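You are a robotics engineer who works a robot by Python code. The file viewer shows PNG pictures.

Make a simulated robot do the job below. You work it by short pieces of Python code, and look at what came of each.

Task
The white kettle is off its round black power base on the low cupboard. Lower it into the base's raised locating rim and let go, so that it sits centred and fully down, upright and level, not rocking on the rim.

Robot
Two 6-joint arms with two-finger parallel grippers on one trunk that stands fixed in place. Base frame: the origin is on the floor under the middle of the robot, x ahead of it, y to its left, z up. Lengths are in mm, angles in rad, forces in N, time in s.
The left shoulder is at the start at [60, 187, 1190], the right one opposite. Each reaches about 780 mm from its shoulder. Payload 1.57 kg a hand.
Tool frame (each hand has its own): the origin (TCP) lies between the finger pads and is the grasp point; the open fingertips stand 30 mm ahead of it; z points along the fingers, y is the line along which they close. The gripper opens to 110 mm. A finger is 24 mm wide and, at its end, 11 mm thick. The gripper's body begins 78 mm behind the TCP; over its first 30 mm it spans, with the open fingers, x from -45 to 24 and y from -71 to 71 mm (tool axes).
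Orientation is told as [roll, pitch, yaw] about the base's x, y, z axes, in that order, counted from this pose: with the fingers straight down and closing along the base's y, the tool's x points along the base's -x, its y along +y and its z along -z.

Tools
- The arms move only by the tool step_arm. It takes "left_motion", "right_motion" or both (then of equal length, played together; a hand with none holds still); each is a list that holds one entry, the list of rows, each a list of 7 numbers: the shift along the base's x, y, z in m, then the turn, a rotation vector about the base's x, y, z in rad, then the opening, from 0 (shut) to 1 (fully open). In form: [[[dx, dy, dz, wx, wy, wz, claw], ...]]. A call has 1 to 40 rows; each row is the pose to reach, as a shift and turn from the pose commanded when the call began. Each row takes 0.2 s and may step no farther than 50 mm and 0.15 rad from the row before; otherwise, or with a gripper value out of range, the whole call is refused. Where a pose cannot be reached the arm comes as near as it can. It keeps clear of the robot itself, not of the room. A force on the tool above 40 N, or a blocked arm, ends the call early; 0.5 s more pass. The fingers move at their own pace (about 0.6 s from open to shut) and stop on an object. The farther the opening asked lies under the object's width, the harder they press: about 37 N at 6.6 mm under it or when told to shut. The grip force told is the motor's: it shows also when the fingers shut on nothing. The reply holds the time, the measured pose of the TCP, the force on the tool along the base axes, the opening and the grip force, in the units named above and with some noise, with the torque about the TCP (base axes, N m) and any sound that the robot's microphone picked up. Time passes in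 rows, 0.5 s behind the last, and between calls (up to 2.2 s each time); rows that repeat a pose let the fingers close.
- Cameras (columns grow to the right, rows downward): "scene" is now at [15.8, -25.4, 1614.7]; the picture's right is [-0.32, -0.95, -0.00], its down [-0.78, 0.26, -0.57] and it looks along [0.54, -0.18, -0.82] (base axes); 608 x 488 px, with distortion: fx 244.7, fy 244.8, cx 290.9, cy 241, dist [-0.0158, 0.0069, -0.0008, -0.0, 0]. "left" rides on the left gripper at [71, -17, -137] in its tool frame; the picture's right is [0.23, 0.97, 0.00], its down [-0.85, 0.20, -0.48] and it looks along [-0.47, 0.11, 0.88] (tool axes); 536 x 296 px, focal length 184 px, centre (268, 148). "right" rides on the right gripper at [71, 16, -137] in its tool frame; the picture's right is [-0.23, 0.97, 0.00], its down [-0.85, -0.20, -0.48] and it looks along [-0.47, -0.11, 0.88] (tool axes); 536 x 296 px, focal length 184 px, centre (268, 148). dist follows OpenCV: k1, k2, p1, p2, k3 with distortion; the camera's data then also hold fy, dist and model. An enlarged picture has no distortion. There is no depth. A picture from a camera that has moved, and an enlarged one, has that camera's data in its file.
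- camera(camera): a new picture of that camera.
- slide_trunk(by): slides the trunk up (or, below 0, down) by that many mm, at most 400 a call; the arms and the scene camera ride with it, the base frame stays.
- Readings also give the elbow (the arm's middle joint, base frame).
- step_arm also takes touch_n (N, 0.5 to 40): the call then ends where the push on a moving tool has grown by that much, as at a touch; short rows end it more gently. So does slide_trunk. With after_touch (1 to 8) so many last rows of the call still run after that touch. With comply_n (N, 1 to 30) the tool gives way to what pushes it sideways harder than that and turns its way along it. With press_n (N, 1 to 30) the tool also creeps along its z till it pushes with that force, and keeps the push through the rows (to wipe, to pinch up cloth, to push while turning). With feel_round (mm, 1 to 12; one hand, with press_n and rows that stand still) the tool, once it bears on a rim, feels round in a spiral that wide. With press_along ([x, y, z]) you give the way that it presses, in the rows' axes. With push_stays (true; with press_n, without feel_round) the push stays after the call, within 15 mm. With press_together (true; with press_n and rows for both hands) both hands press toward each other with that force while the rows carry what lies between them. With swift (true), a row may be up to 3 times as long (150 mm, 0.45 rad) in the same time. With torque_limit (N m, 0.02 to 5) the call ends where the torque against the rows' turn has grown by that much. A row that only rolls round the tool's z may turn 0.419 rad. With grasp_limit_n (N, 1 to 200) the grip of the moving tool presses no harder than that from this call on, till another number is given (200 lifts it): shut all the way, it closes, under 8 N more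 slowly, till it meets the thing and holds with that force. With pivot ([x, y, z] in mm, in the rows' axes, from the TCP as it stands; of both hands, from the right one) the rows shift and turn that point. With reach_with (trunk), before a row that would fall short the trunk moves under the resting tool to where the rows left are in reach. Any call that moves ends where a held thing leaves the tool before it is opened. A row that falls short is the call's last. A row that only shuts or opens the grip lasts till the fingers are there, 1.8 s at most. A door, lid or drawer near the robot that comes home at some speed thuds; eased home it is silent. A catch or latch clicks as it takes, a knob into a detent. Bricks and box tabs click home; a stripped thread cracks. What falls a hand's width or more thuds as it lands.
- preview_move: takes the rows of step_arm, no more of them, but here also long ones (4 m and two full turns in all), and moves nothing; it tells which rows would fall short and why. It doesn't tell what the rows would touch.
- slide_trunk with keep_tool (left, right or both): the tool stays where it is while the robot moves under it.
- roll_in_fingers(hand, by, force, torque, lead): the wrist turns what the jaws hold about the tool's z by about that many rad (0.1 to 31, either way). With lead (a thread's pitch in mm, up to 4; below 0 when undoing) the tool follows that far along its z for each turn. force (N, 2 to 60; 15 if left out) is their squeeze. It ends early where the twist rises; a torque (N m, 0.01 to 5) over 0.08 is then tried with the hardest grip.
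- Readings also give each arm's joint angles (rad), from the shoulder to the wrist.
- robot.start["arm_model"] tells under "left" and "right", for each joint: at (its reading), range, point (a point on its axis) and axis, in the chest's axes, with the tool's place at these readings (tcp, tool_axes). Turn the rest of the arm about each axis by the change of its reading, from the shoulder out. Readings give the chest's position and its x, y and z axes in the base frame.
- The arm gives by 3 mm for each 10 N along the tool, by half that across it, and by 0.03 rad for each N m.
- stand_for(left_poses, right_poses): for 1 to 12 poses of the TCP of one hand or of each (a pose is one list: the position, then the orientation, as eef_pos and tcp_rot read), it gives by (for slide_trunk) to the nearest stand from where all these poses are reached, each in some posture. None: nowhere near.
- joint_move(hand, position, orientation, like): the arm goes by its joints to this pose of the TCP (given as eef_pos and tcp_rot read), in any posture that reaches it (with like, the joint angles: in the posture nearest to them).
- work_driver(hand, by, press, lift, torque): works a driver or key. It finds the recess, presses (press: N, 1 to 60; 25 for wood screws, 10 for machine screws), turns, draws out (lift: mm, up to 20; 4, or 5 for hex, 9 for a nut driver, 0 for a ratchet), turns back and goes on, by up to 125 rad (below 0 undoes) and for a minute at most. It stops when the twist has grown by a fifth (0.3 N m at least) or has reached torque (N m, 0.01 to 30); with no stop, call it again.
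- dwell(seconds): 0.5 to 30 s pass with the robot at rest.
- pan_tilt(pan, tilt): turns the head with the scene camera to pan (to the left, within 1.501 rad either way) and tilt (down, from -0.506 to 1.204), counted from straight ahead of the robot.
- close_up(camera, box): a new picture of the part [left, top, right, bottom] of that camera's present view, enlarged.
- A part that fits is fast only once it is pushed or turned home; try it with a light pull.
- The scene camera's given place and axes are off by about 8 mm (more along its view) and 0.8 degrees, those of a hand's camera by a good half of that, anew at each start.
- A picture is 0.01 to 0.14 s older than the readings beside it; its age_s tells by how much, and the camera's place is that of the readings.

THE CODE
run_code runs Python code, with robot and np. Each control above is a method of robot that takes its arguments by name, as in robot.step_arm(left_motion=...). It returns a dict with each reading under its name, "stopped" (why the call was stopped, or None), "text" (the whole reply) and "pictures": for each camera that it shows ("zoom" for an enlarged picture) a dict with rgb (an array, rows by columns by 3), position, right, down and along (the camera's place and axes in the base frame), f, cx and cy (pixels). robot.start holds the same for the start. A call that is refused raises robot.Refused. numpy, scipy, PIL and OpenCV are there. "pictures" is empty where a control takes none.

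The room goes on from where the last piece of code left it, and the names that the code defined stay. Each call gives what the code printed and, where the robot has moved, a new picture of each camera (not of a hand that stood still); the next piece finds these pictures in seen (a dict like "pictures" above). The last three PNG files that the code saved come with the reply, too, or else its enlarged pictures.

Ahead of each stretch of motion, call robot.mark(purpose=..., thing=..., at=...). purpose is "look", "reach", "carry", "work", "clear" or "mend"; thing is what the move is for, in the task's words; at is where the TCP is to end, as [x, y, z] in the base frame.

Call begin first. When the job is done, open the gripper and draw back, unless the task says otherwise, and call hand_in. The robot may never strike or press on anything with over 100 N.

Request:
begin()

```text
The code runs in /workdir/runs/start0.
time: 0.0
left_eef_pos: [440.0, 47.6, 1083.4]
left_tcp_rot: [0.001, 0.001, -0.001]
left_contact_force: [0.1, -0.5, 1.9]
left_moment: [0.03, 0.0, 0.0]
left_width: 109.9
left_grasp_force: 0.1
left_joint angles: [-0.351, 0.508, 0.0, 1.58, 0.0, 1.052, 0.351]
left_elbow: [218.5, 128.4, 1422.7]
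right_eef_pos: [402.5, -255.9, 1058.6]
right_tcp_rot: [0.001, 0.001, -0.001]
right_contact_force: [0.5, -0.1, 0.7]
right_moment: [0.03, -0.01, -0.03]
right_width: 110.1
right_grasp_force: 0.0
right_joint angles: [0.199, 0.379, 0.0, 1.909, 0.0, 0.852, -0.199]
right_elbow: [193.8, -215.1, 1444.0]
trunk travel left (down, up): [-718.0, 272.0]
chest position: [1.3, -0.8, 1190.0]
chest axes: [[1.0, 0.0, -0.0013], [0.0, 1.0, 0.0006], [0.0013, -0.0006, 1.0]]
head pan, tilt: [-0.321, 0.965]
at 0 s; pictures: scene, right, left
```

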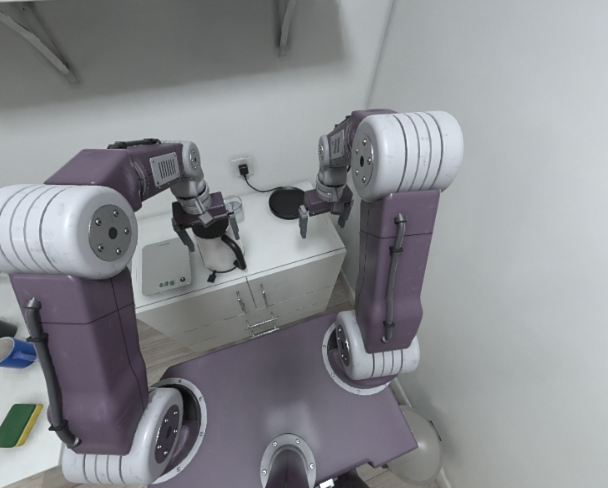

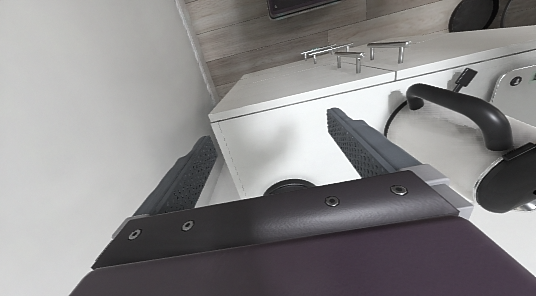

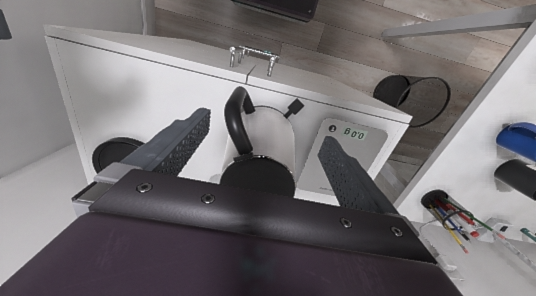

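```python
print(robot.start.keys())
for k,p in robot.start['pictures'].items():
    print(k,{a:(b if a!='rgb' else b.shape) for a,b in p.items()})
r=robot.close_up(camera='scene',box=[170,150,330,300])
z1=r['pictures']['zoom']
print({a:(b if a!='rgb' else b.shape) for a,b in z1.items()})
print(robot.start['arm_model'])
```

```text
dict_keys(['stopped', 'text', 'time', 'left_eef_pos', 'left_tcp_rot', 'left_contact_force', 'left_moment', 'left_width', 'left_grasp_force', 'left_joint angles', 'left_elbow', 'right_eef_pos', 'right_tcp_rot', 'right_contact_force', 'right_moment', 'right_width', 'right_grasp_force', 'right_joint angles', 'right_elbow', 'trunk travel left (down, up)', 'chest position', 'chest axes', 'head pan, tilt', 'pictures', 'arm_model'])
scene {'position': array([  15.8,  -25.4, 1614.7]), 'right': array([-3.150e-01, -9.491e-01, -2.000e-04]), 'down': array([-0.7813,  0.2595, -0.5676]), 'along': array([ 0.5387, -0.1787, -0.8233]), 'f': 244.7, 'cx': 290.9, 'cy': 241.0, 'fy': 244.8, 'dist': array([-0.0158,  0.0069, -0.0008, -0.    ,  0.    ]), 'model': 'radial', 'age_s': 0.025, 'rgb': (488, 608, 3)}
right {'position': array([ 331.3, -240.4, 1195.9]), 'right': array([ 2.278e-01,  9.737e-01, -2.000e-04]), 'down': array([ 0.8557, -0.2002,  0.4771]), 'along': array([ 0.4646, -0.1089, -0.8789]), 'f': 183.5, 'cx': 268.0, 'cy': 148.0, 'age_s': 0.043, 'rgb': (296, 536, 3)}
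left {'position': array([ 368.2,   32.1, 1221.3]), 'right': array([-2.257e-01,  9.743e-01, -2.000e-04]), 'down': array([0.8563, 0.1985, 0.4767]), 'along': array([ 0.4644,  0.1074, -0.8791]), 'f': 183.5, 'cx': 268.0, 'cy': 148.0, 'age_s': 0.051, 'rgb': (296, 536, 3)}
{'position': array([  15.8,  -25.4, 1614.7]), 'right': array([-3.150e-01, -9.491e-01, -2.000e-04]), 'down': array([-0.7813,  0.2595, -0.5676]), 'along': array([ 0.5387, -0.1787, -0.8233]), 'f': 790.5, 'cx': 436.8, 'cy': 294.8, 'age_s': 0.025, 'rgb': (486, 608, 3)}
{'left': {'at': [-0.35116, 0.50859, 0.0, 1.58022, -0.00017, 1.05278, 0.35133], 'range': [[-2.25147, 2.25147], [-0.31416, 2.70526], [0.0, 0.0], [0.03491, 2.56563], [-2.86234, 2.86234], [-0.95993, 2.00713], [-3.00197, 3.00197]], 'point': [[58.6, 188.0, -99.7], [58.4, 188.1, 0.3], [97.5, 173.8, 75.2], [216.1, 130.3, 233.8], [297.3, 100.6, 223.1], [436.8, 49.5, 138.7], [436.9, 49.4, 68.7]], 'axis': [[-0.0013, 0.0006, 1.0], [0.344, 0.939, -0.0001], [0.0, 0.0, 0.0], [0.344, 0.939, -0.0001], [-0.8165, 0.2992, 0.4938], [0.3441, 0.9389, 0.0], [-0.0015, 0.0005, 1.0]], 'slides': [False, False, False, False, False, False, False], 'tcp': [437.2, 49.3, -104.3], 'tool_axes': [[-1.0, 0.0, -0.0015], [0.0, 1.0, -0.0005], [0.0015, -0.0005, -1.0]]}, 'right': {'at': [0.19879, 0.37891, 0.0, 1.90991, -0.00017, 0.85242, -0.19879], 'range': [[-2.25147, 2.25147], [-0.31416, 2.70526], [0.0, 0.0], [0.03491, 2.56563], [-2.86234, 2.86234], [-0.95993, 2.00713], [-3.00197, 3.00197]], 'point': [[58.6, -186.7, -99.5], [58.4, -186.7, 0.5], [89.4, -192.9, 80.2], [192.1, -213.5, 253.8], [273.1, -229.8, 226.1], [399.4, -255.3, 113.9], [399.5, -255.3, 43.9]], 'axis': [[0.0013, -0.0006, -1.0], [0.1974, 0.9803, -0.0003], [0.0, 0.0, 0.0], [0.1974, 0.9803, -0.0003], [0.7391, -0.1491, -0.6569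], [0.1974, 0.9803, -0.0004], [0.0017, -0.0007, -1.0]], 'slides': [False, False, False, False, False, False, False], 'tcp': [399.8, -255.5, -129.1], 'tool_axes': [[-1.0, -0.0002, -0.0017], [-0.0002, 1.0, -0.0007], [0.0017, -0.0007, -1.0]]}}
at 0 s; pictures: 002_zoom.png
```

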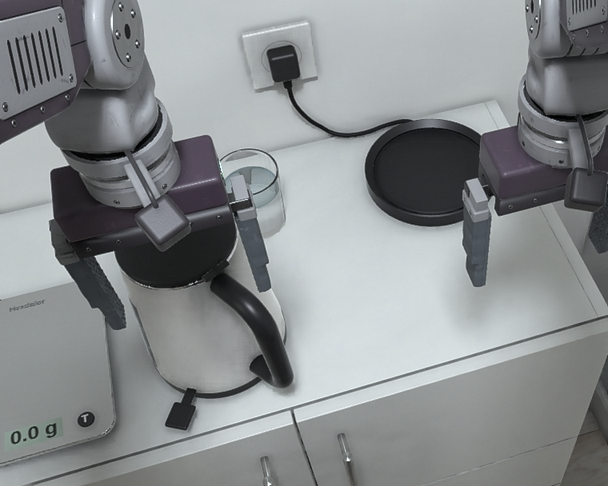

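```python
from PIL import Image
import cv2
def save(p,name,s=1):
    im=Image.fromarray(np.asarray(p['rgb']).astype(np.uint8))
    if s!=1: im=im.resize((int(im.width*s),int(im.height*s)),Image.LANCZOS)
    im.save(name)
def zoom(cam,box,name=None,s=1):
    p=robot.close_up(camera=cam,box=box)['pictures']['zoom']
    if name: save(p,name,s)
    return p
zs_k=zoom('scene',[180,200,280,290],'a.png',1.5)
zl_k=zoom('left',[190,70,350,210],'b.png',2)
zr_k=zoom('right',[370,50,536,230],'c.png',2)
for p in (zs_k,zl_k,zr_k): print({a:(b if a!='rgb' else b.shape) for a,b in p.items()})
```

```text
{'position': array([  15.8,  -25.4, 1614.7]), 'right': array([-3.150e-01, -9.491e-01, -2.000e-04]), 'down': array([-0.7813,  0.2595, -0.5676]), 'along': array([ 0.5387, -0.1787, -0.8233]), 'f': 1318.4, 'cx': 633.1, 'cy': 221.3, 'age_s': 0.025, 'rgb': (486, 608, 3)}
{'position': array([ 368.2,   32.1, 1221.3]), 'right': array([-2.257e-01,  9.743e-01, -2.000e-04]), 'down': array([0.8563, 0.1985, 0.4767]), 'along': array([ 0.4644,  0.1074, -0.8791]), 'f': 387.9, 'cx': 263.8, 'cy': 164.9, 'age_s': 0.051, 'rgb': (296, 536, 3)}
{'position': array([ 331.3, -240.4, 1195.9]), 'right': array([ 2.278e-01,  9.737e-01, -2.000e-04]), 'down': array([ 0.8557, -0.2002,  0.4771]), 'along': array([ 0.4646, -0.1089, -0.8789]), 'f': 301.7, 'cx': 95.3, 'cy': 161.2, 'age_s': 0.043, 'rgb': (296, 536, 3)}
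at 0 s; pictures: a.png, b.png, c.png
```

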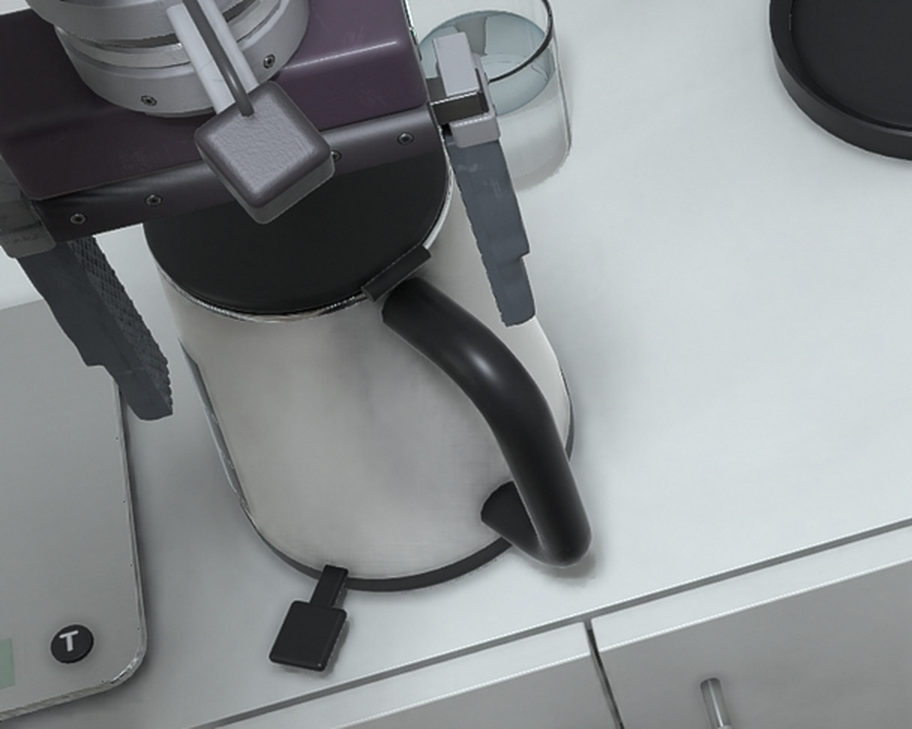

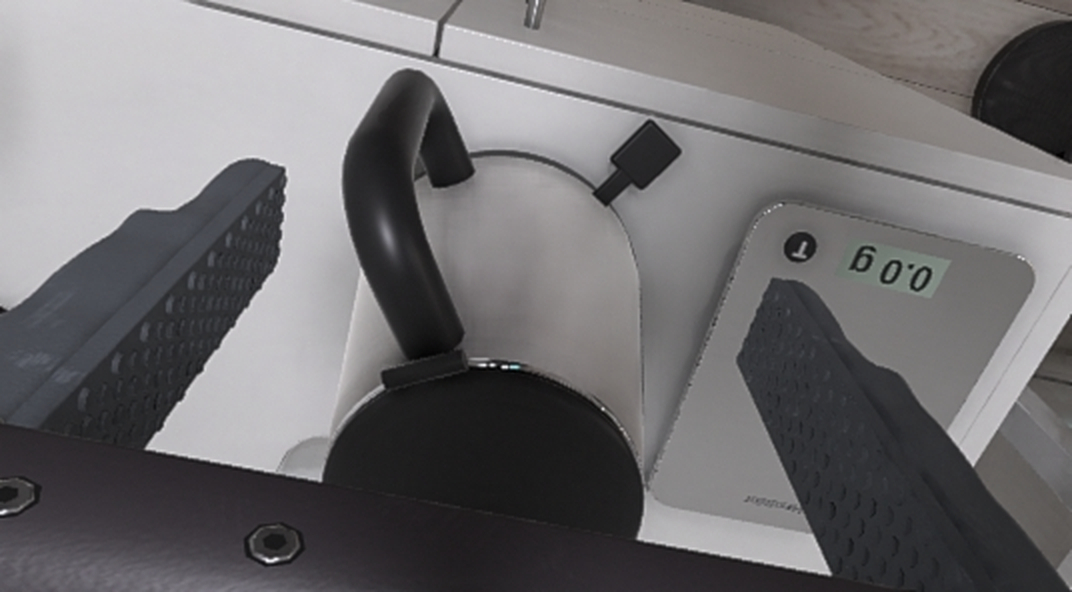

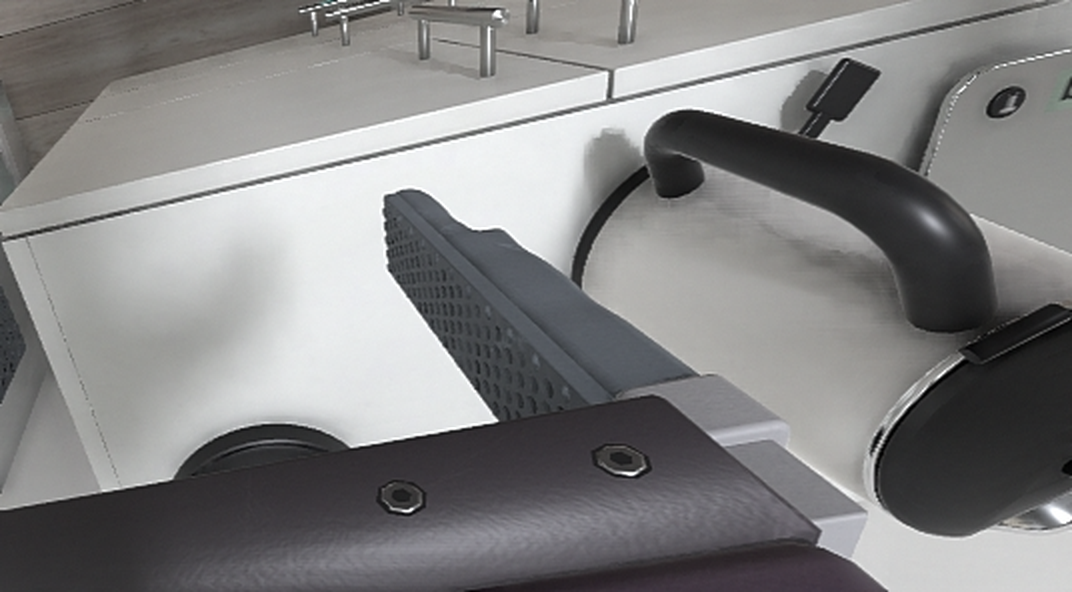

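```python
def ray(p,u,v):
    if 'dist' in p and p.get('dist') is not None:
        K=np.array([[p['f'],0,p['cx']],[0,p['fy'],p['cy']],[0,0,1]])
        x,y=cv2.undistortPoints(np.array([[[u,v]]],float),K,np.array(p['dist']))[0,0]
    else:
        x,y=(u-p['cx'])/p['f'],(v-p['cy'])/p['f']
    d=np.array(p['right'])*x+np.array(p['down'])*y+np.array(p['along'])
    return np.array(p['position'],float),d/np.linalg.norm(d)
def proj(p,X):
    X=np.atleast_2d(X)-np.array(p['position'])
    x=X@np.array(p['right']);y=X@np.array(p['down']);z=X@np.array(p['along'])
    return np.stack([p['cx']+p['f']*x/z,p['cy']+p['f']*y/z],1)
def tri(obs):
    A=np.zeros((3,3));b=np.zeros(3);R=[]
    for p,u,v in obs:
        o,d=ray(p,u,v);M=np.eye(3)-np.outer(d,d);A+=M;b+=M@o;R.append((o,M))
    X=np.linalg.solve(A,b)
    return X.round(1),[round(float(np.linalg.norm(M@(X-o))),1) for o,M in R]
def onz(p,u,v,z):
    o,d=ray(p,u,v);return o+d*(z-o[2])/d[2]
S=lambda u,v:(zs_k,u/1.5,v/1.5)
L=lambda u,v:(zl_k,u/2,v/2)
R=lambda u,v:(zr_k,u/2,v/2)
print('T',tri([S(72,644),L(800,247),R(1005,101)]))
print('gap',tri([S(588,622),L(437,57),R(611,100)]))
print('switch',tri([S(308,634),L(646,153),R(845,88)]))
print('hinge',tri([S(398,273),L(425,368),R(1020,332)]))
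zs_b=zoom('scene',[255,170,335,234],'a.png',1.5)
zl_b=zoom('left',[70,110,180,190],'b.png',2)
zr_b=zoom('right',[190,90,350,210],'c.png',2)
```

```text
T (array([497.1, 219.8, 817.7]), [3.4, 2.0, 1.5])
gap (array([446.4,   2.2, 800.5]), [2.6, 2.1, 1.4])
switch (array([464.4, 118.2, 825.6]), [4.1, 2.5, 1.7])
hinge (array([ 506.4,   31.3, 1003.5]), [3.0, 2.6, 0.6])
at 0 s; pictures: a.png, b.png, c.png
```

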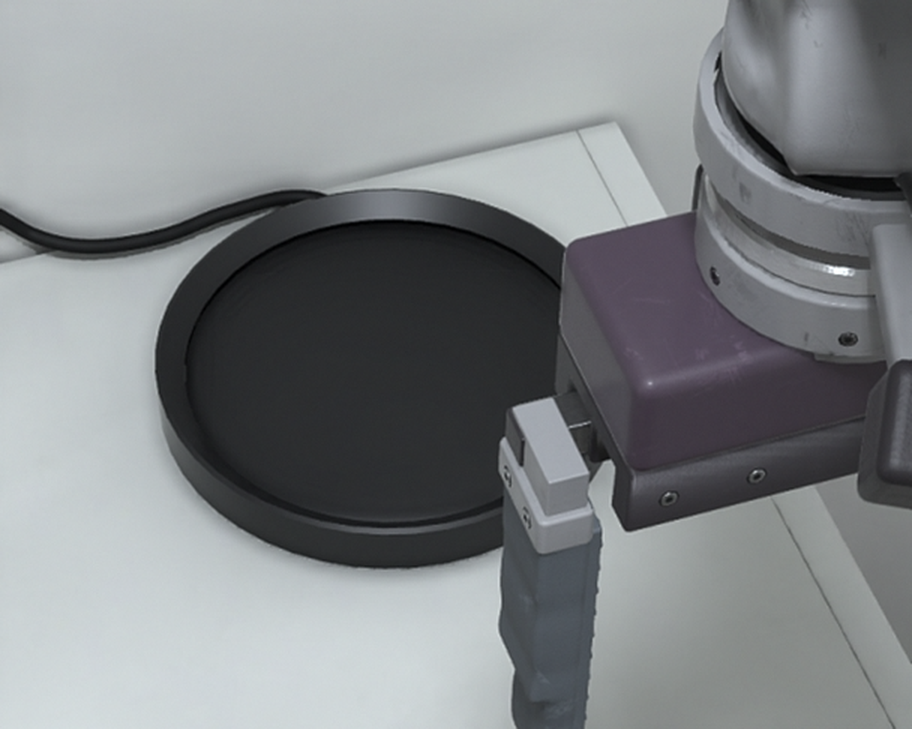

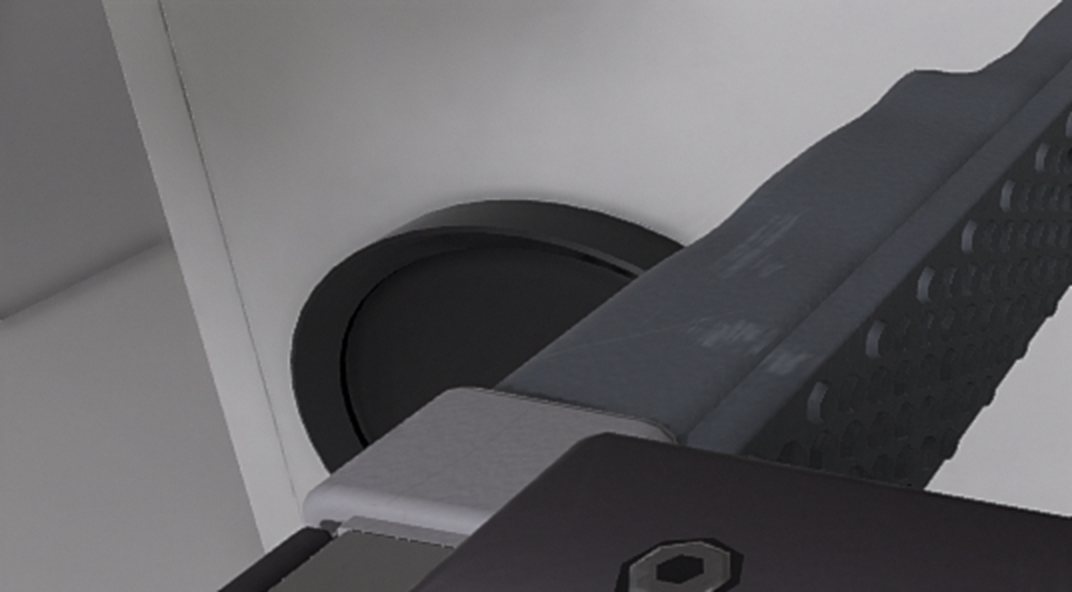

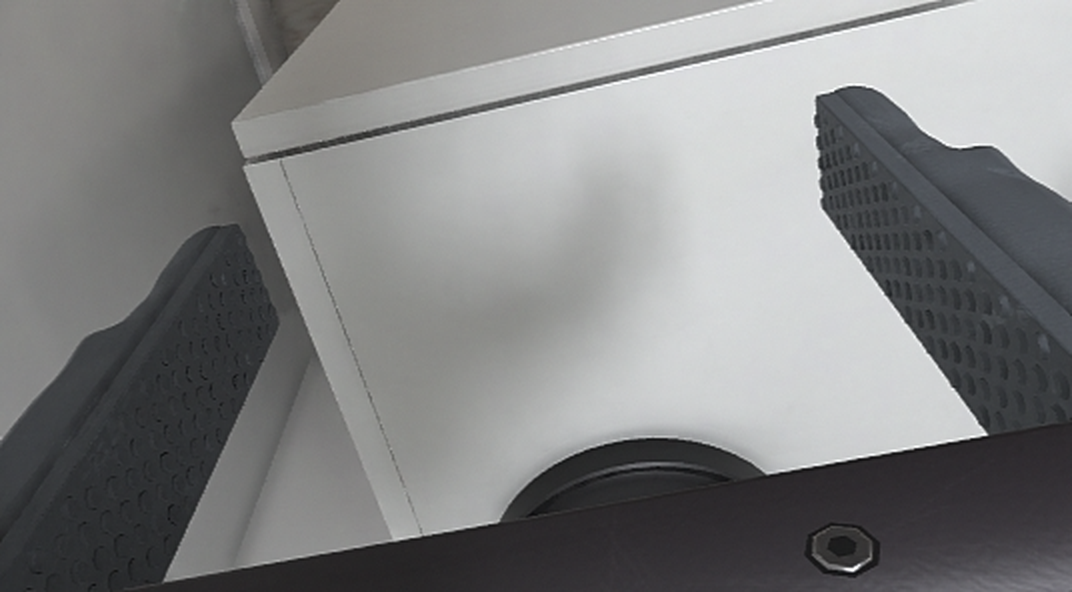

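```python
from PIL import ImageDraw
def tiles(cam,pts,half,name):
    out=[];ims=[]
    for (u,v) in pts:
        W,H=(608,488) if cam=='scene' else (536,296)
        hw=W/12; hh=H/12
        l=min(max(u-hw,0),W-2*hw); t=min(max(v-hh,0),H-2*hh)
        p=zoom(cam,[int(l),int(t),int(l+2*hw),int(t+2*hh)])
        o,d=ray(robot.start['pictures'][cam],u,v)
        c=proj(p,o+d*500)[0]
        x0,y0=int(c[0]-half),int(c[1]-half)
        im=Image.fromarray(p['rgb'].astype(np.uint8)).crop((x0,y0,x0+2*half,y0+2*half)).resize((300,300),Image.BICUBIC)
        ims.append(im);out.append((p,x0,y0,300/(2*half)))
    n=len(ims);M=Image.new('RGB',(900,300*((n+2)//3)))
    for i,im in enumerate(ims): M.paste(im,(300*(i%3),300*(i//3)))
    M.save(name);return out
ts=tiles('scene',[(344,249),(246,278),(183,280),(212,278),(134,311),(219,235)],50,'a.png')
tl=tiles('left',[(49,35),(247,83),(333,128),(295,106),(410,121),(243,157)],50,'b.png')
tr=tiles('right',[(212,120),(396,78),(516,81),(467,77),(520,151)],50,'c.png')
```

```text
at 0 s; pictures: a.png, b.png, c.png
```

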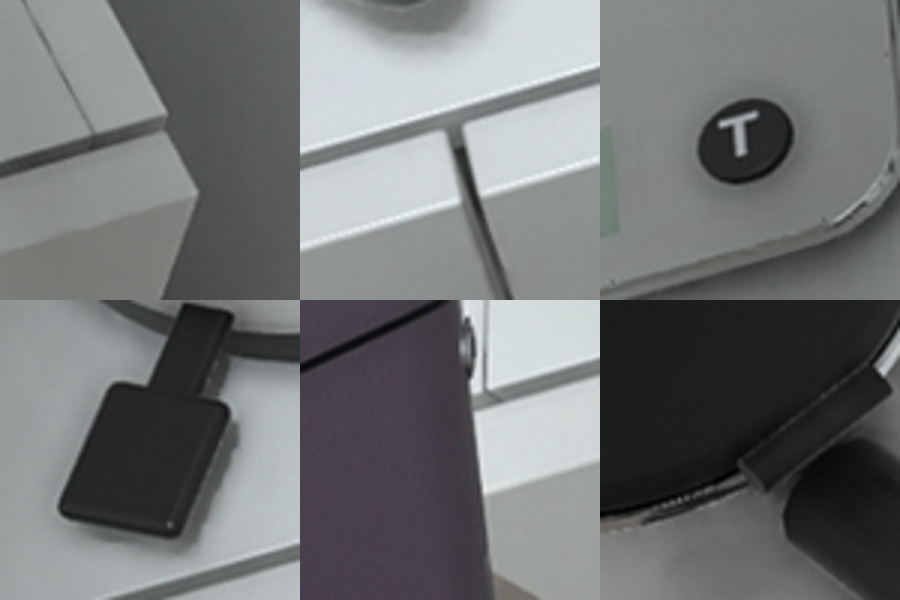

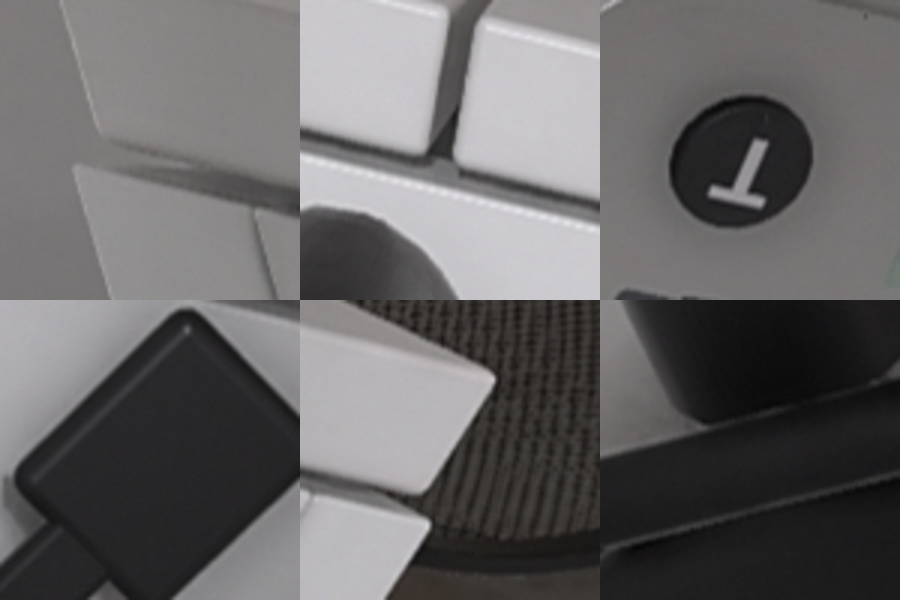

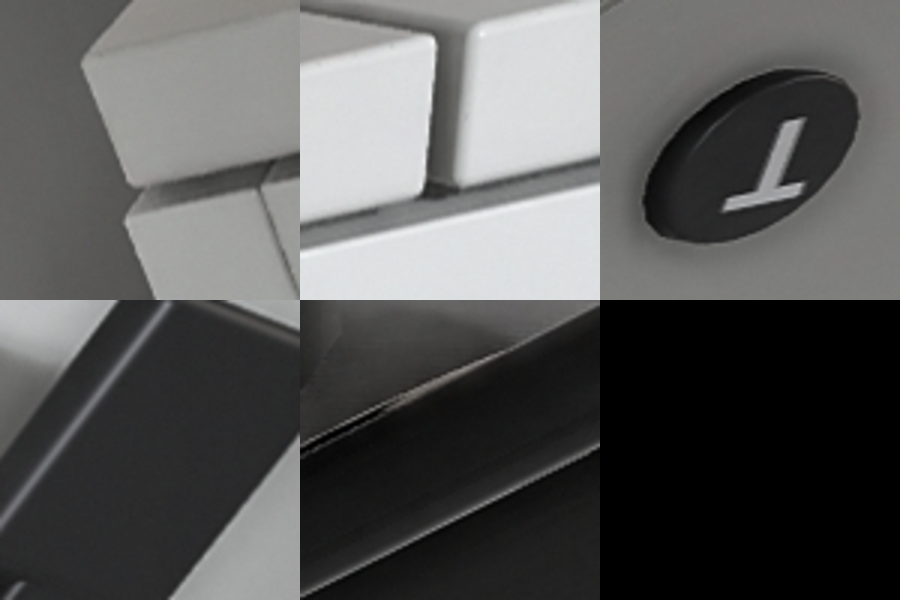

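```python
def s2o(p,u,v,cam='scene'):
    o,d=ray(p,u,v);return tuple(proj(robot.start['pictures'][cam],o+500*d)[0])
ts2=tiles('scene',[s2o(*S(78,218)),s2o(*S(154,200)),s2o(*S(405,138)),s2o(zs_b,669/1.5,498/1.5),s2o(zs_b,756/1.5,476/1.5),(303,236)],50,'a.png')
tl2=tiles('left',[(144,187),(208,199),(346,223),(396,232),(208,115),(323,146)],75,'b.png')
tr2=tiles('right',[(134,234),(187,226),(332,202),(399,190),(212,145),(330,120)],75,'c.png')
```

```text
at 0 s; pictures: a.png, b.png, c.png
```

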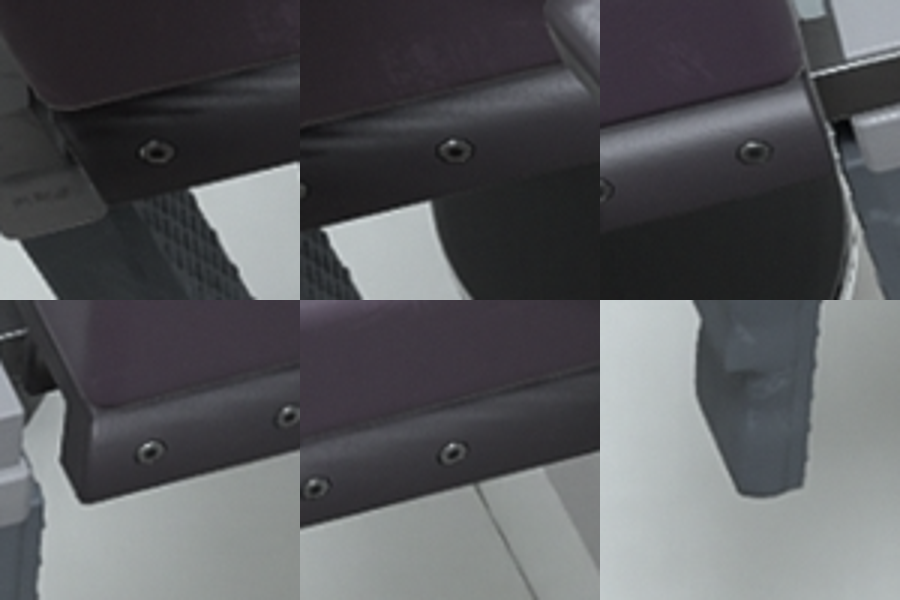

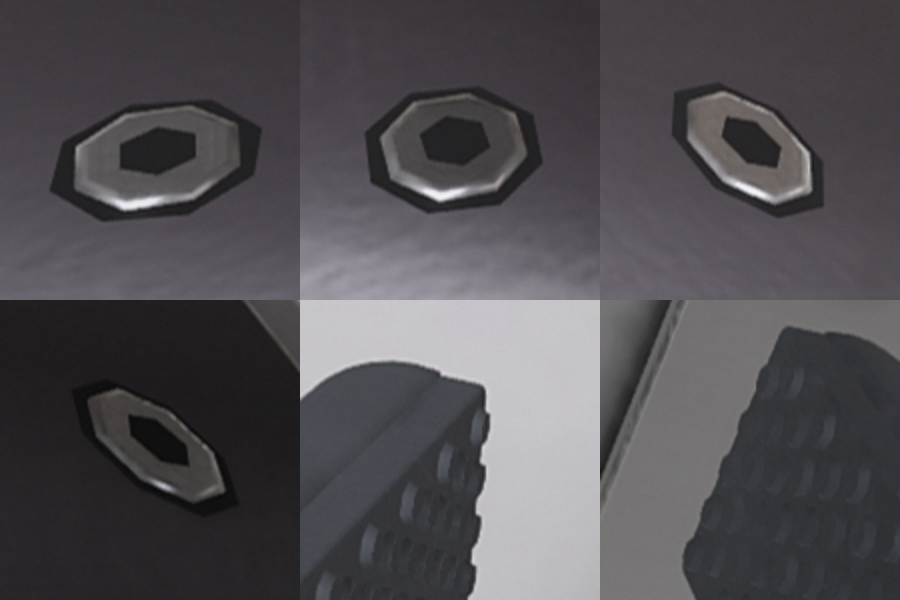

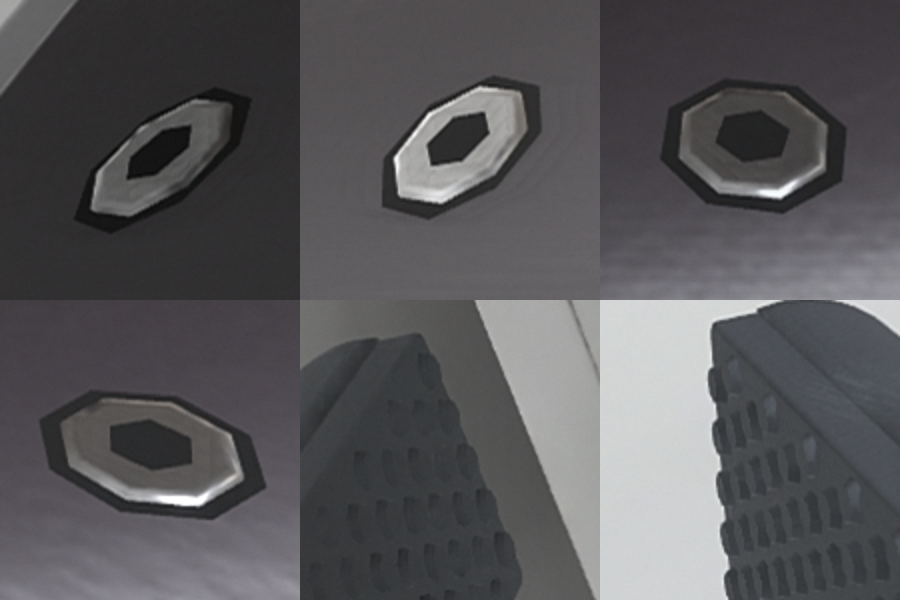

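```python
from scipy.spatial.transform import Rotation as Rot
from scipy.optimize import least_squares
R0=np.diag([-1.,1,-1])
def toolR(rpy): return Rot.from_euler('xyz',rpy).as_matrix()@R0
def T(t,u,v):
    i=int(u//300)+3*int(v//300);p,x0,y0,s=t[i]
    return (p,x0+(u%300+.5)/s-.5,y0+(v%300+.5)/s-.5)
def camM(p):
    M=np.stack([p['right'],p['down'],p['along']],1);U,_,V=np.linalg.svd(M);return U@V
def corr(p,c):
    M=camM(p);q=dict(p);q['position']=np.array(p['position'])+M@c[:3]
    M=M@Rot.from_rotvec(c[3:6]).as_matrix();q['right'],q['down'],q['along']=M.T;return q
W={'A':[('scene',T(ts,167,115)),('left',T(tl,75,165)),('right',T(tr,125,220))],
'A2':[('scene',T(ts,91,135)),('left',T(tl,253,209)),('right',T(tr,261,187))],
'B':[('scene',T(ts,464,124)),('left',T(tl,428,155)),('right',T(tr,424,194))],
'B2':[('scene',T(ts,446,130)),('left',T(tl,454,163)),('right',T(tr,462,186))],
'B3':[('scene',T(ts,478,193)),('left',T(tl,447,10)),('right',T(tr,436,37))],
'T1':[('scene',T(ts,738,119)),('left',T(tl,737,197)),('right',T(tr,763,197))],
'T2':[('scene',T(ts,743,155)),('left',T(tl,762,140)),('right',T(tr,796,119))],
'LS':[('scene',T(ts,486,391)),('left',T(tl,312,490))],
'RD':[('scene',T(ts,199,191)),('right',T(tr,82,62))]}
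st=robot.start
HP={h:(np.array(st[h+'_eef_pos']),toolR(st[h+'_tcp_rot'])) for h in('left','right')}
# (camera, obs, hand, feature, sign)
G=[('scene',T(ts2,156,152),'left','so',1),('scene',T(ts2,455,151),'left','si',1),('scene',T(ts2,755,152),'left','so',-1),
('scene',T(ts2,150,452),'right','so',1),('scene',T(ts2,452,452),'right','si',1),
('left',T(tl2,158,150),'left','so',-1),('left',T(tl2,455,141),'left','si',-1),('left',T(tl2,751,142),'left','si',1),('left',T(tl2,159,440),'left','so',1),
('right',T(tr2,159,152),'right','so',-1),('right',T(tr2,458,138),'right','si',-1),('right',T(tr2,752,136),'right','si',1),('right',T(tr2,151,444),'right','so',1),
('left',T(tl2,485,386),'left','tip',-1),('left',T(tl2,786,326),'left','tip',1),('right',T(tr2,420,334),'right','tip',-1),('right',T(tr2,712,323),'right','tip',1),('scene',T(ts2,804,487),'right','tip',1)]
cams=['scene','left','right'];names=list(W)
def gpt(g,f,s):
    return {'so':[g[0],s*g[2],g[1]],'si':[g[0],s*g[3],g[1]],'tip':[g[4],s*g[5],g[6]]}[f]
def res(x):
    C={c:x[6*i:6*i+6] for i,c in enumerate(cams)};g=x[18:25];P=x[25:].reshape(-1,3);r=[]
    for c,(sp,sa) in zip(cams,[(6,.01),(3,.005),(3,.005)]): r+=list(C[c][:3]/sp)+list(C[c][3:]/sa)
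    r+=[(g[5]-55.5)/1,(g[6]-30)/1]
    for n,X in zip(names,P):
        for c,(p,u,v) in W[n]: r+=list((proj(corr(p,C[c]),X)[0]-[u,v])/p['f']/.0012)
    for c,(p,u,v),h,f,s in G:
        X=HP[h][0]+HP[h][1]@gpt(g,f,s);dist=np.linalg.norm(X-p['position'])
        r+=list((proj(corr(p,C[c]),X)[0]-[u,v])/p['f']*dist/(.6 if c=='scene' else .3))
    d=dict(zip(names,P));r+=[(d['A2'][2]-d['LS'][2])/.5]
    return np.array(r)
x0=np.r_[np.zeros(18),[24,-70,45,25,6,55,30],np.concatenate([tri([o for c,o in W[n]])[0] for n in names])]
sol=least_squares(res,x0,x_scale='jac');x=sol.x
np.set_printoptions(precision=3,suppress=True,linewidth=150)
C={c:x[6*i:6*i+6] for i,c in enumerate(cams)};print(C,x[18:25]);print(dict(zip(names,x[25:].reshape(-1,3).round(1))));print(sol.fun.round(1))
print(np.sqrt(np.diag(np.linalg.inv(sol.jac.T@sol.jac))))
```

```text
{'scene': array([ 3.191, -2.252,  6.315, -0.007,  0.003,  0.001]), 'left': array([ 0.165, -2.226,  2.302, -0.001, -0.002, -0.005]), 'right': array([-1.032, -2.243,  4.217,  0.003,  0.006,  0.001])} [ 24.563 -88.28   45.935  25.216  12.618  55.974  29.015]
{'A': array([ 446.6, -398.4,  801.5]), 'A2': array([ 446.4, -380.3,  802.1]), 'B': array([444.1,  -2.1, 799.8]), 'B2': array([444. ,   1.3, 800.9]), 'B3': array([427.3,  -2.6, 800.3]), 'T1': array([496.6, 213.8, 823.8]), 'T2': array([488.4, 213.6, 824.2]), 'LS': array([447.2, 379.4, 802.1]), 'RD': array([ 426.2, -395.8,  802.2])}
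[ 0.5 -0.4  1.1 -0.7  0.3  0.1  0.1 -0.7  0.8 -0.2 -0.4 -1.  -0.3 -0.7  1.4  0.5  1.2  0.2  0.5 -1.   0.1 -0.1 -0.1  0.2  0.  -0.2  0.4  0.1  0.1
 -0.1  0.1  0.2 -0.5  0.3 -0.3  0.1 -0.  -0.1 -0.3 -0.3  0.  -0.1 -0.1  0.   0.7  0.5  0.1  0.1  0.2  0.2  0.  -0.   0.   0.1 -0.  -0.1 -0.2 -0.2
 -0.1 -0.1 -0.  -0.   0.1 -0.1  0.1  0.  -0.1  0.  -0.1  0.  -0.1  0.1  0.2 -0.1  0.5  0.1 -0.1 -0.3  0.2 -0.2  0.   0.1 -0.  -0.   0.1 -0.1 -0.
 -0.1 -0.  -0.  -0.1  0.1 -0.1 -0.  -0.2  0.   0.1  0.1 -0.1 -0.2  0.2 -0.2  0.1  0.1 -0.7  0.1  0. ]
[1.513 2.479 1.62  0.003 0.002 0.001 0.509 1.802 1.406 0.003 0.002 0.001 0.508 1.804 1.403 0.003 0.002 0.001 2.043 1.135 0.293 0.205 2.14  0.321
 0.913 2.575 1.158 2.18  2.559 1.017 2.033 2.499 0.556 1.927 2.497 0.558 1.925 2.491 0.544 1.9   2.546 1.168 2.268 2.537 1.157 2.254 2.611 1.785
 2.055 3.041 2.557 6.141]
at 0 s; pictures: none, as the robot has not moved
```

```python
Ps={'sk':(corr(zs_k,C['scene']),1.5),'lk':(corr(zl_k,C['left']),2),'rk':(corr(zr_k,C['right']),2),'sb':(corr(zs_b,C['scene']),1.5),'lb':(corr(zl_b,C['left']),2),'rb':(corr(zr_b,C['right']),2)}
def px(k,u,v):
    p,s=Ps[k];return p,(u+.5)/s-.5,(v+.5)/s-.5
def fitc(D,x0,z=None):
    def f(x):
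        zz=x[3] if z is None else z
        return [np.linalg.norm(onz(*px(k,u,v),zz)[:2]-x[:2])-x[2] for k in D for u,v in D[k]]
    s=least_squares(f,x0 if z is None else x0[:3]);print(s.x.round(1),'rms',np.sqrt(np.mean(s.fun**2)).round(2));return np.r_[s.x,z] if z is not None else s.x
Dfoot={'sk':[(265,541),(290,565),(360,591),(400,592),(450,582),(490,561),(572,455),(574,420)],'lk':[(470,152),(510,149),(550,159),(590,182)],'rk':[(645,166),(610,198),(585,235),(572,275)]}
foot=fitc(Dfoot,[550,60,75,802]);fitc(Dfoot,[550,60,75],802)
lid=fitc({'sk':[(146,235),(165,275),(200,301),(260,314),(320,305),(440,222),(449,170)],'lk':[(325,470),(340,430),(365,400),(480,367),(540,375),(600,412),(635,465),(642,520)],'rk':[(875,490),(885,445),(920,395),(955,365),(900,525),(950,535),(1000,520)]},[550,60,60,1000])
Dbt={'sb':[(156,360),(170,310),(210,255),(270,212),(340,192),(400,189),(470,199),(520,220),(560,245),(330,530),(400,533),(470,524)],'lb':[(291,370),(300,315),(330,272),(380,238),(450,225),(530,234),(600,255),(305,430),(328,470)]}
bt=fitc(Dbt,[680,-230,90,825])
Dbb={'sb':[(200,500),(260,545),(330,564),(400,567),(470,556),(500,547)],'lb':[(450,205),(510,199),(580,208),(650,230)],'rb':[(560,463),(600,445),(650,438),(700,444),(750,466)]}
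bb=fitc(Dbb,[680,-230,90,802]);fitc(Dbb,[680,-230,90],802)
bi=fitc({'sb':[(186,365),(200,315),(240,265),(300,232),(380,220),(450,227),(520,255),(556,283)],'lb':[(340,370),(350,320),(385,278),(600,262),(635,277),(348,420)]},[680,-230,75,815])
def circ(c,n=120):
    a=np.linspace(0,2*np.pi,n);return np.stack([c[0]+c[2]*np.cos(a),c[1]+c[2]*np.sin(a),np.full(n,c[3])],1)
def overlay(p,s,curves,name,gam=1):
    a=(255*(np.asarray(p['rgb'])/255.)**gam).astype(np.uint8)
    im=Image.fromarray(a);im=im.resize((int(im.width*s),int(im.height*s)),Image.LANCZOS);d=ImageDraw.Draw(im)
    for cv,col in zip(curves,['red','lime','cyan','yellow','magenta','orange']*3):
        for u,v in (proj(p,cv)+.5)*s-.5: d.ellipse([u-1,v-1,u+1,v+1],fill=col)
    im.save(name)
overlay(*Ps['sk'],[circ(foot),circ(lid)],'a.png',.6);overlay(*Ps['sb'],[circ(bt),circ(bb),circ(bi)],'b.png',.6);overlay(*Ps['rk'],[circ(foot),circ(lid)],'c.png',.6)
```

```text
[556.9  58.8  77.8 807.6] rms 0.39
[558.5  60.   76.8] rms 1.11
[558.7  59.   58.8 997.6] rms 1.19
[ 727.5 -260.1   89.5  825.1] rms 0.66
[ 732.9 -261.5   93.5  803.2] rms 0.86
[ 734.2 -262.    94. ] rms 0.86
[ 727.5 -259.7   79.5  818.4] rms 0.7
at 0 s; pictures: a.png, b.png, c.png
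```

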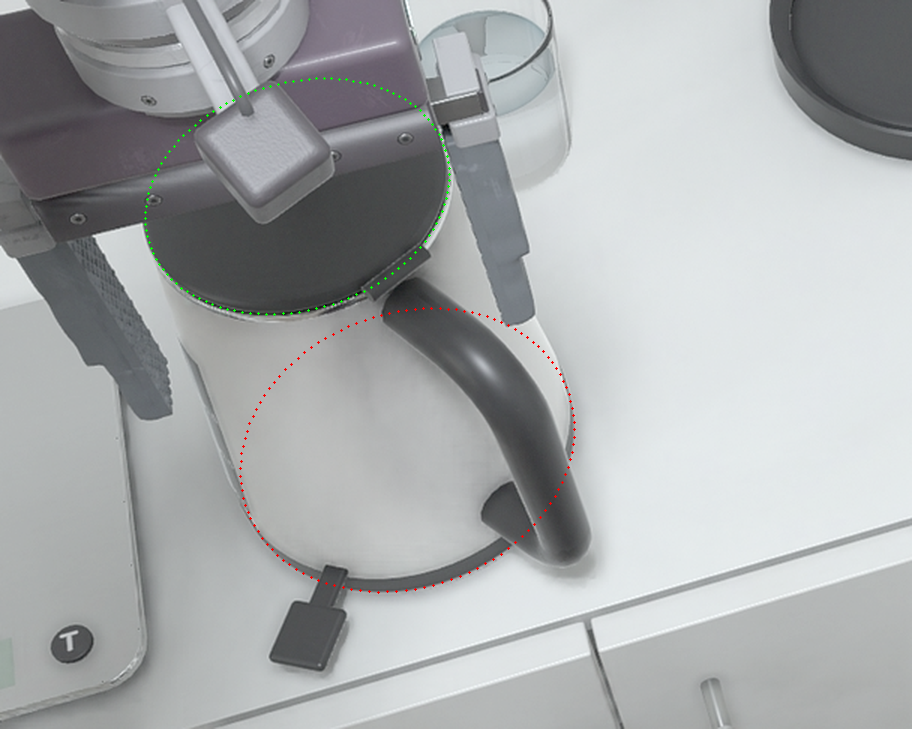

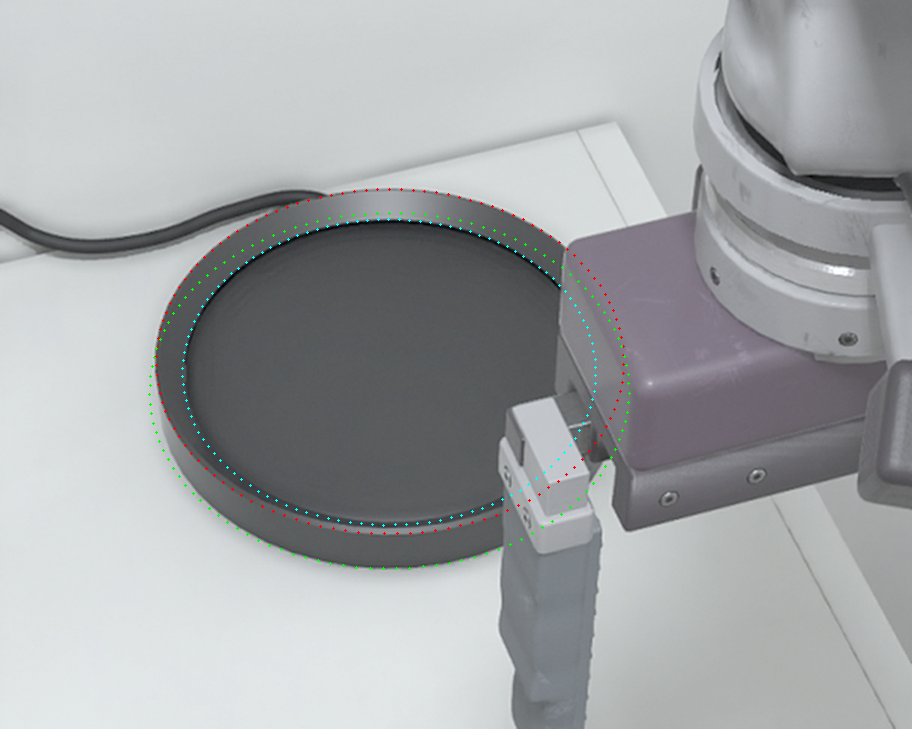

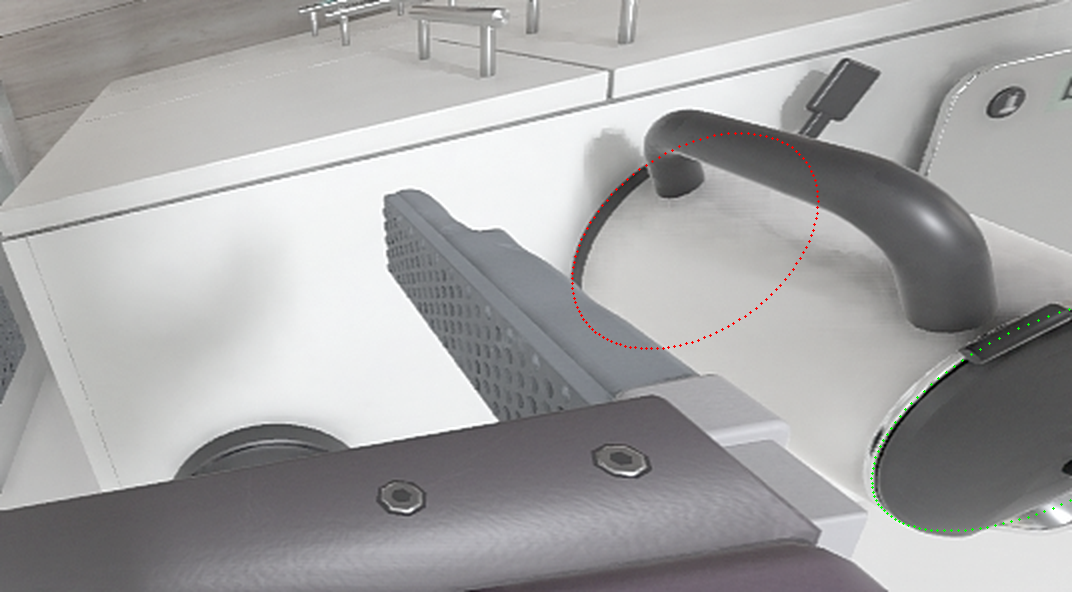

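```python
from scipy.interpolate import CubicSpline
H={'rk':[(650,135),(690,110),(750,120),(820,140),(880,157),(930,183),(970,218),(990,260),(997,305),(705,165),(760,187),(830,212),(870,238),(893,270),(905,315),(653,183),(704,178)],
'sk':[(425,281),(470,315),(510,352),(545,400),(568,460),(585,515),(591,545),(565,567),(390,325),(430,358),(470,400),(500,440),(520,490),(495,531),(525,553)],
'lk':[(405,355),(375,295),(350,235),(343,180),(355,130),(385,85),(410,70),(463,330),(440,275),(420,220),(415,170),(440,95),(470,162),(429,175)]}
kc=np.array([557.5,59])
rays=[ray(*px(k,u,v)) for k in H for u,v in H[k]]
ctrl0=np.array([[60,980],[90,982],[115,968],[124,935],[124,895],[120,858],[100,843],[72,843]],float)
def hcurve(x,n=400):
    c=x[3:].reshape(-1,2);s=CubicSpline(np.arange(len(c)),c,bc_type='natural')(np.linspace(0,len(c)-1,n))
    e=np.array([np.cos(x[0]),np.sin(x[0])]);nn=np.array([-e[1],e[0]])
    return np.c_[kc+s[:,:1]*e+x[2]*nn,s[:,1]]
def f(x):
    P=hcurve(x);r=[np.linalg.norm(np.cross(P-o,d),axis=1).min()-x[1] for o,d in rays]
    return np.r_[r,(x[3:]-ctrl0.ravel())*.04,x[2]*.3]
s=least_squares(f,np.r_[np.radians(208.5),12,0,ctrl0.ravel()]);hx=s.x
print(np.degrees(hx[0]),hx[1:3],hx[3:].reshape(-1,2).round(1),s.fun[:len(rays)].round(1))
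for k,n in zip(['sk','lk','rk'],'abc'): overlay(*Ps[k],[hcurve(hx,80)],n+'.png',.6)
```

```text
209.937115987608 [11.286  0.112] [[ 58.3 978.6]
 [ 97.2 981.5]
 [112.5 972.7]
 [121.6 946.8]
 [123.6 873.1]
 [118.4 861.5]
 [102.9 846.5]
 [ 71.7 836.6]] [ 0.1 -0.   0.9 -0.   0.4  0.1 -0.   0.1  0.2  0.1  1.2  0.2  0.1  0.3  0.3 -0.3  0.2 -0.4 -0.3 -0.2  0.2 -0.3 -0.6  0.   0.1 -0.5 -0.1  0.6 -0.8
 -1.5 -0.3  0.1 -0.1  0.1  0.6  0.2  0.2  0.2 -0.1 -0.3 -0.2 -0.1  0.8 -0.3 -1.  -0.1]
at 0 s; pictures: a.png, b.png, c.png
```

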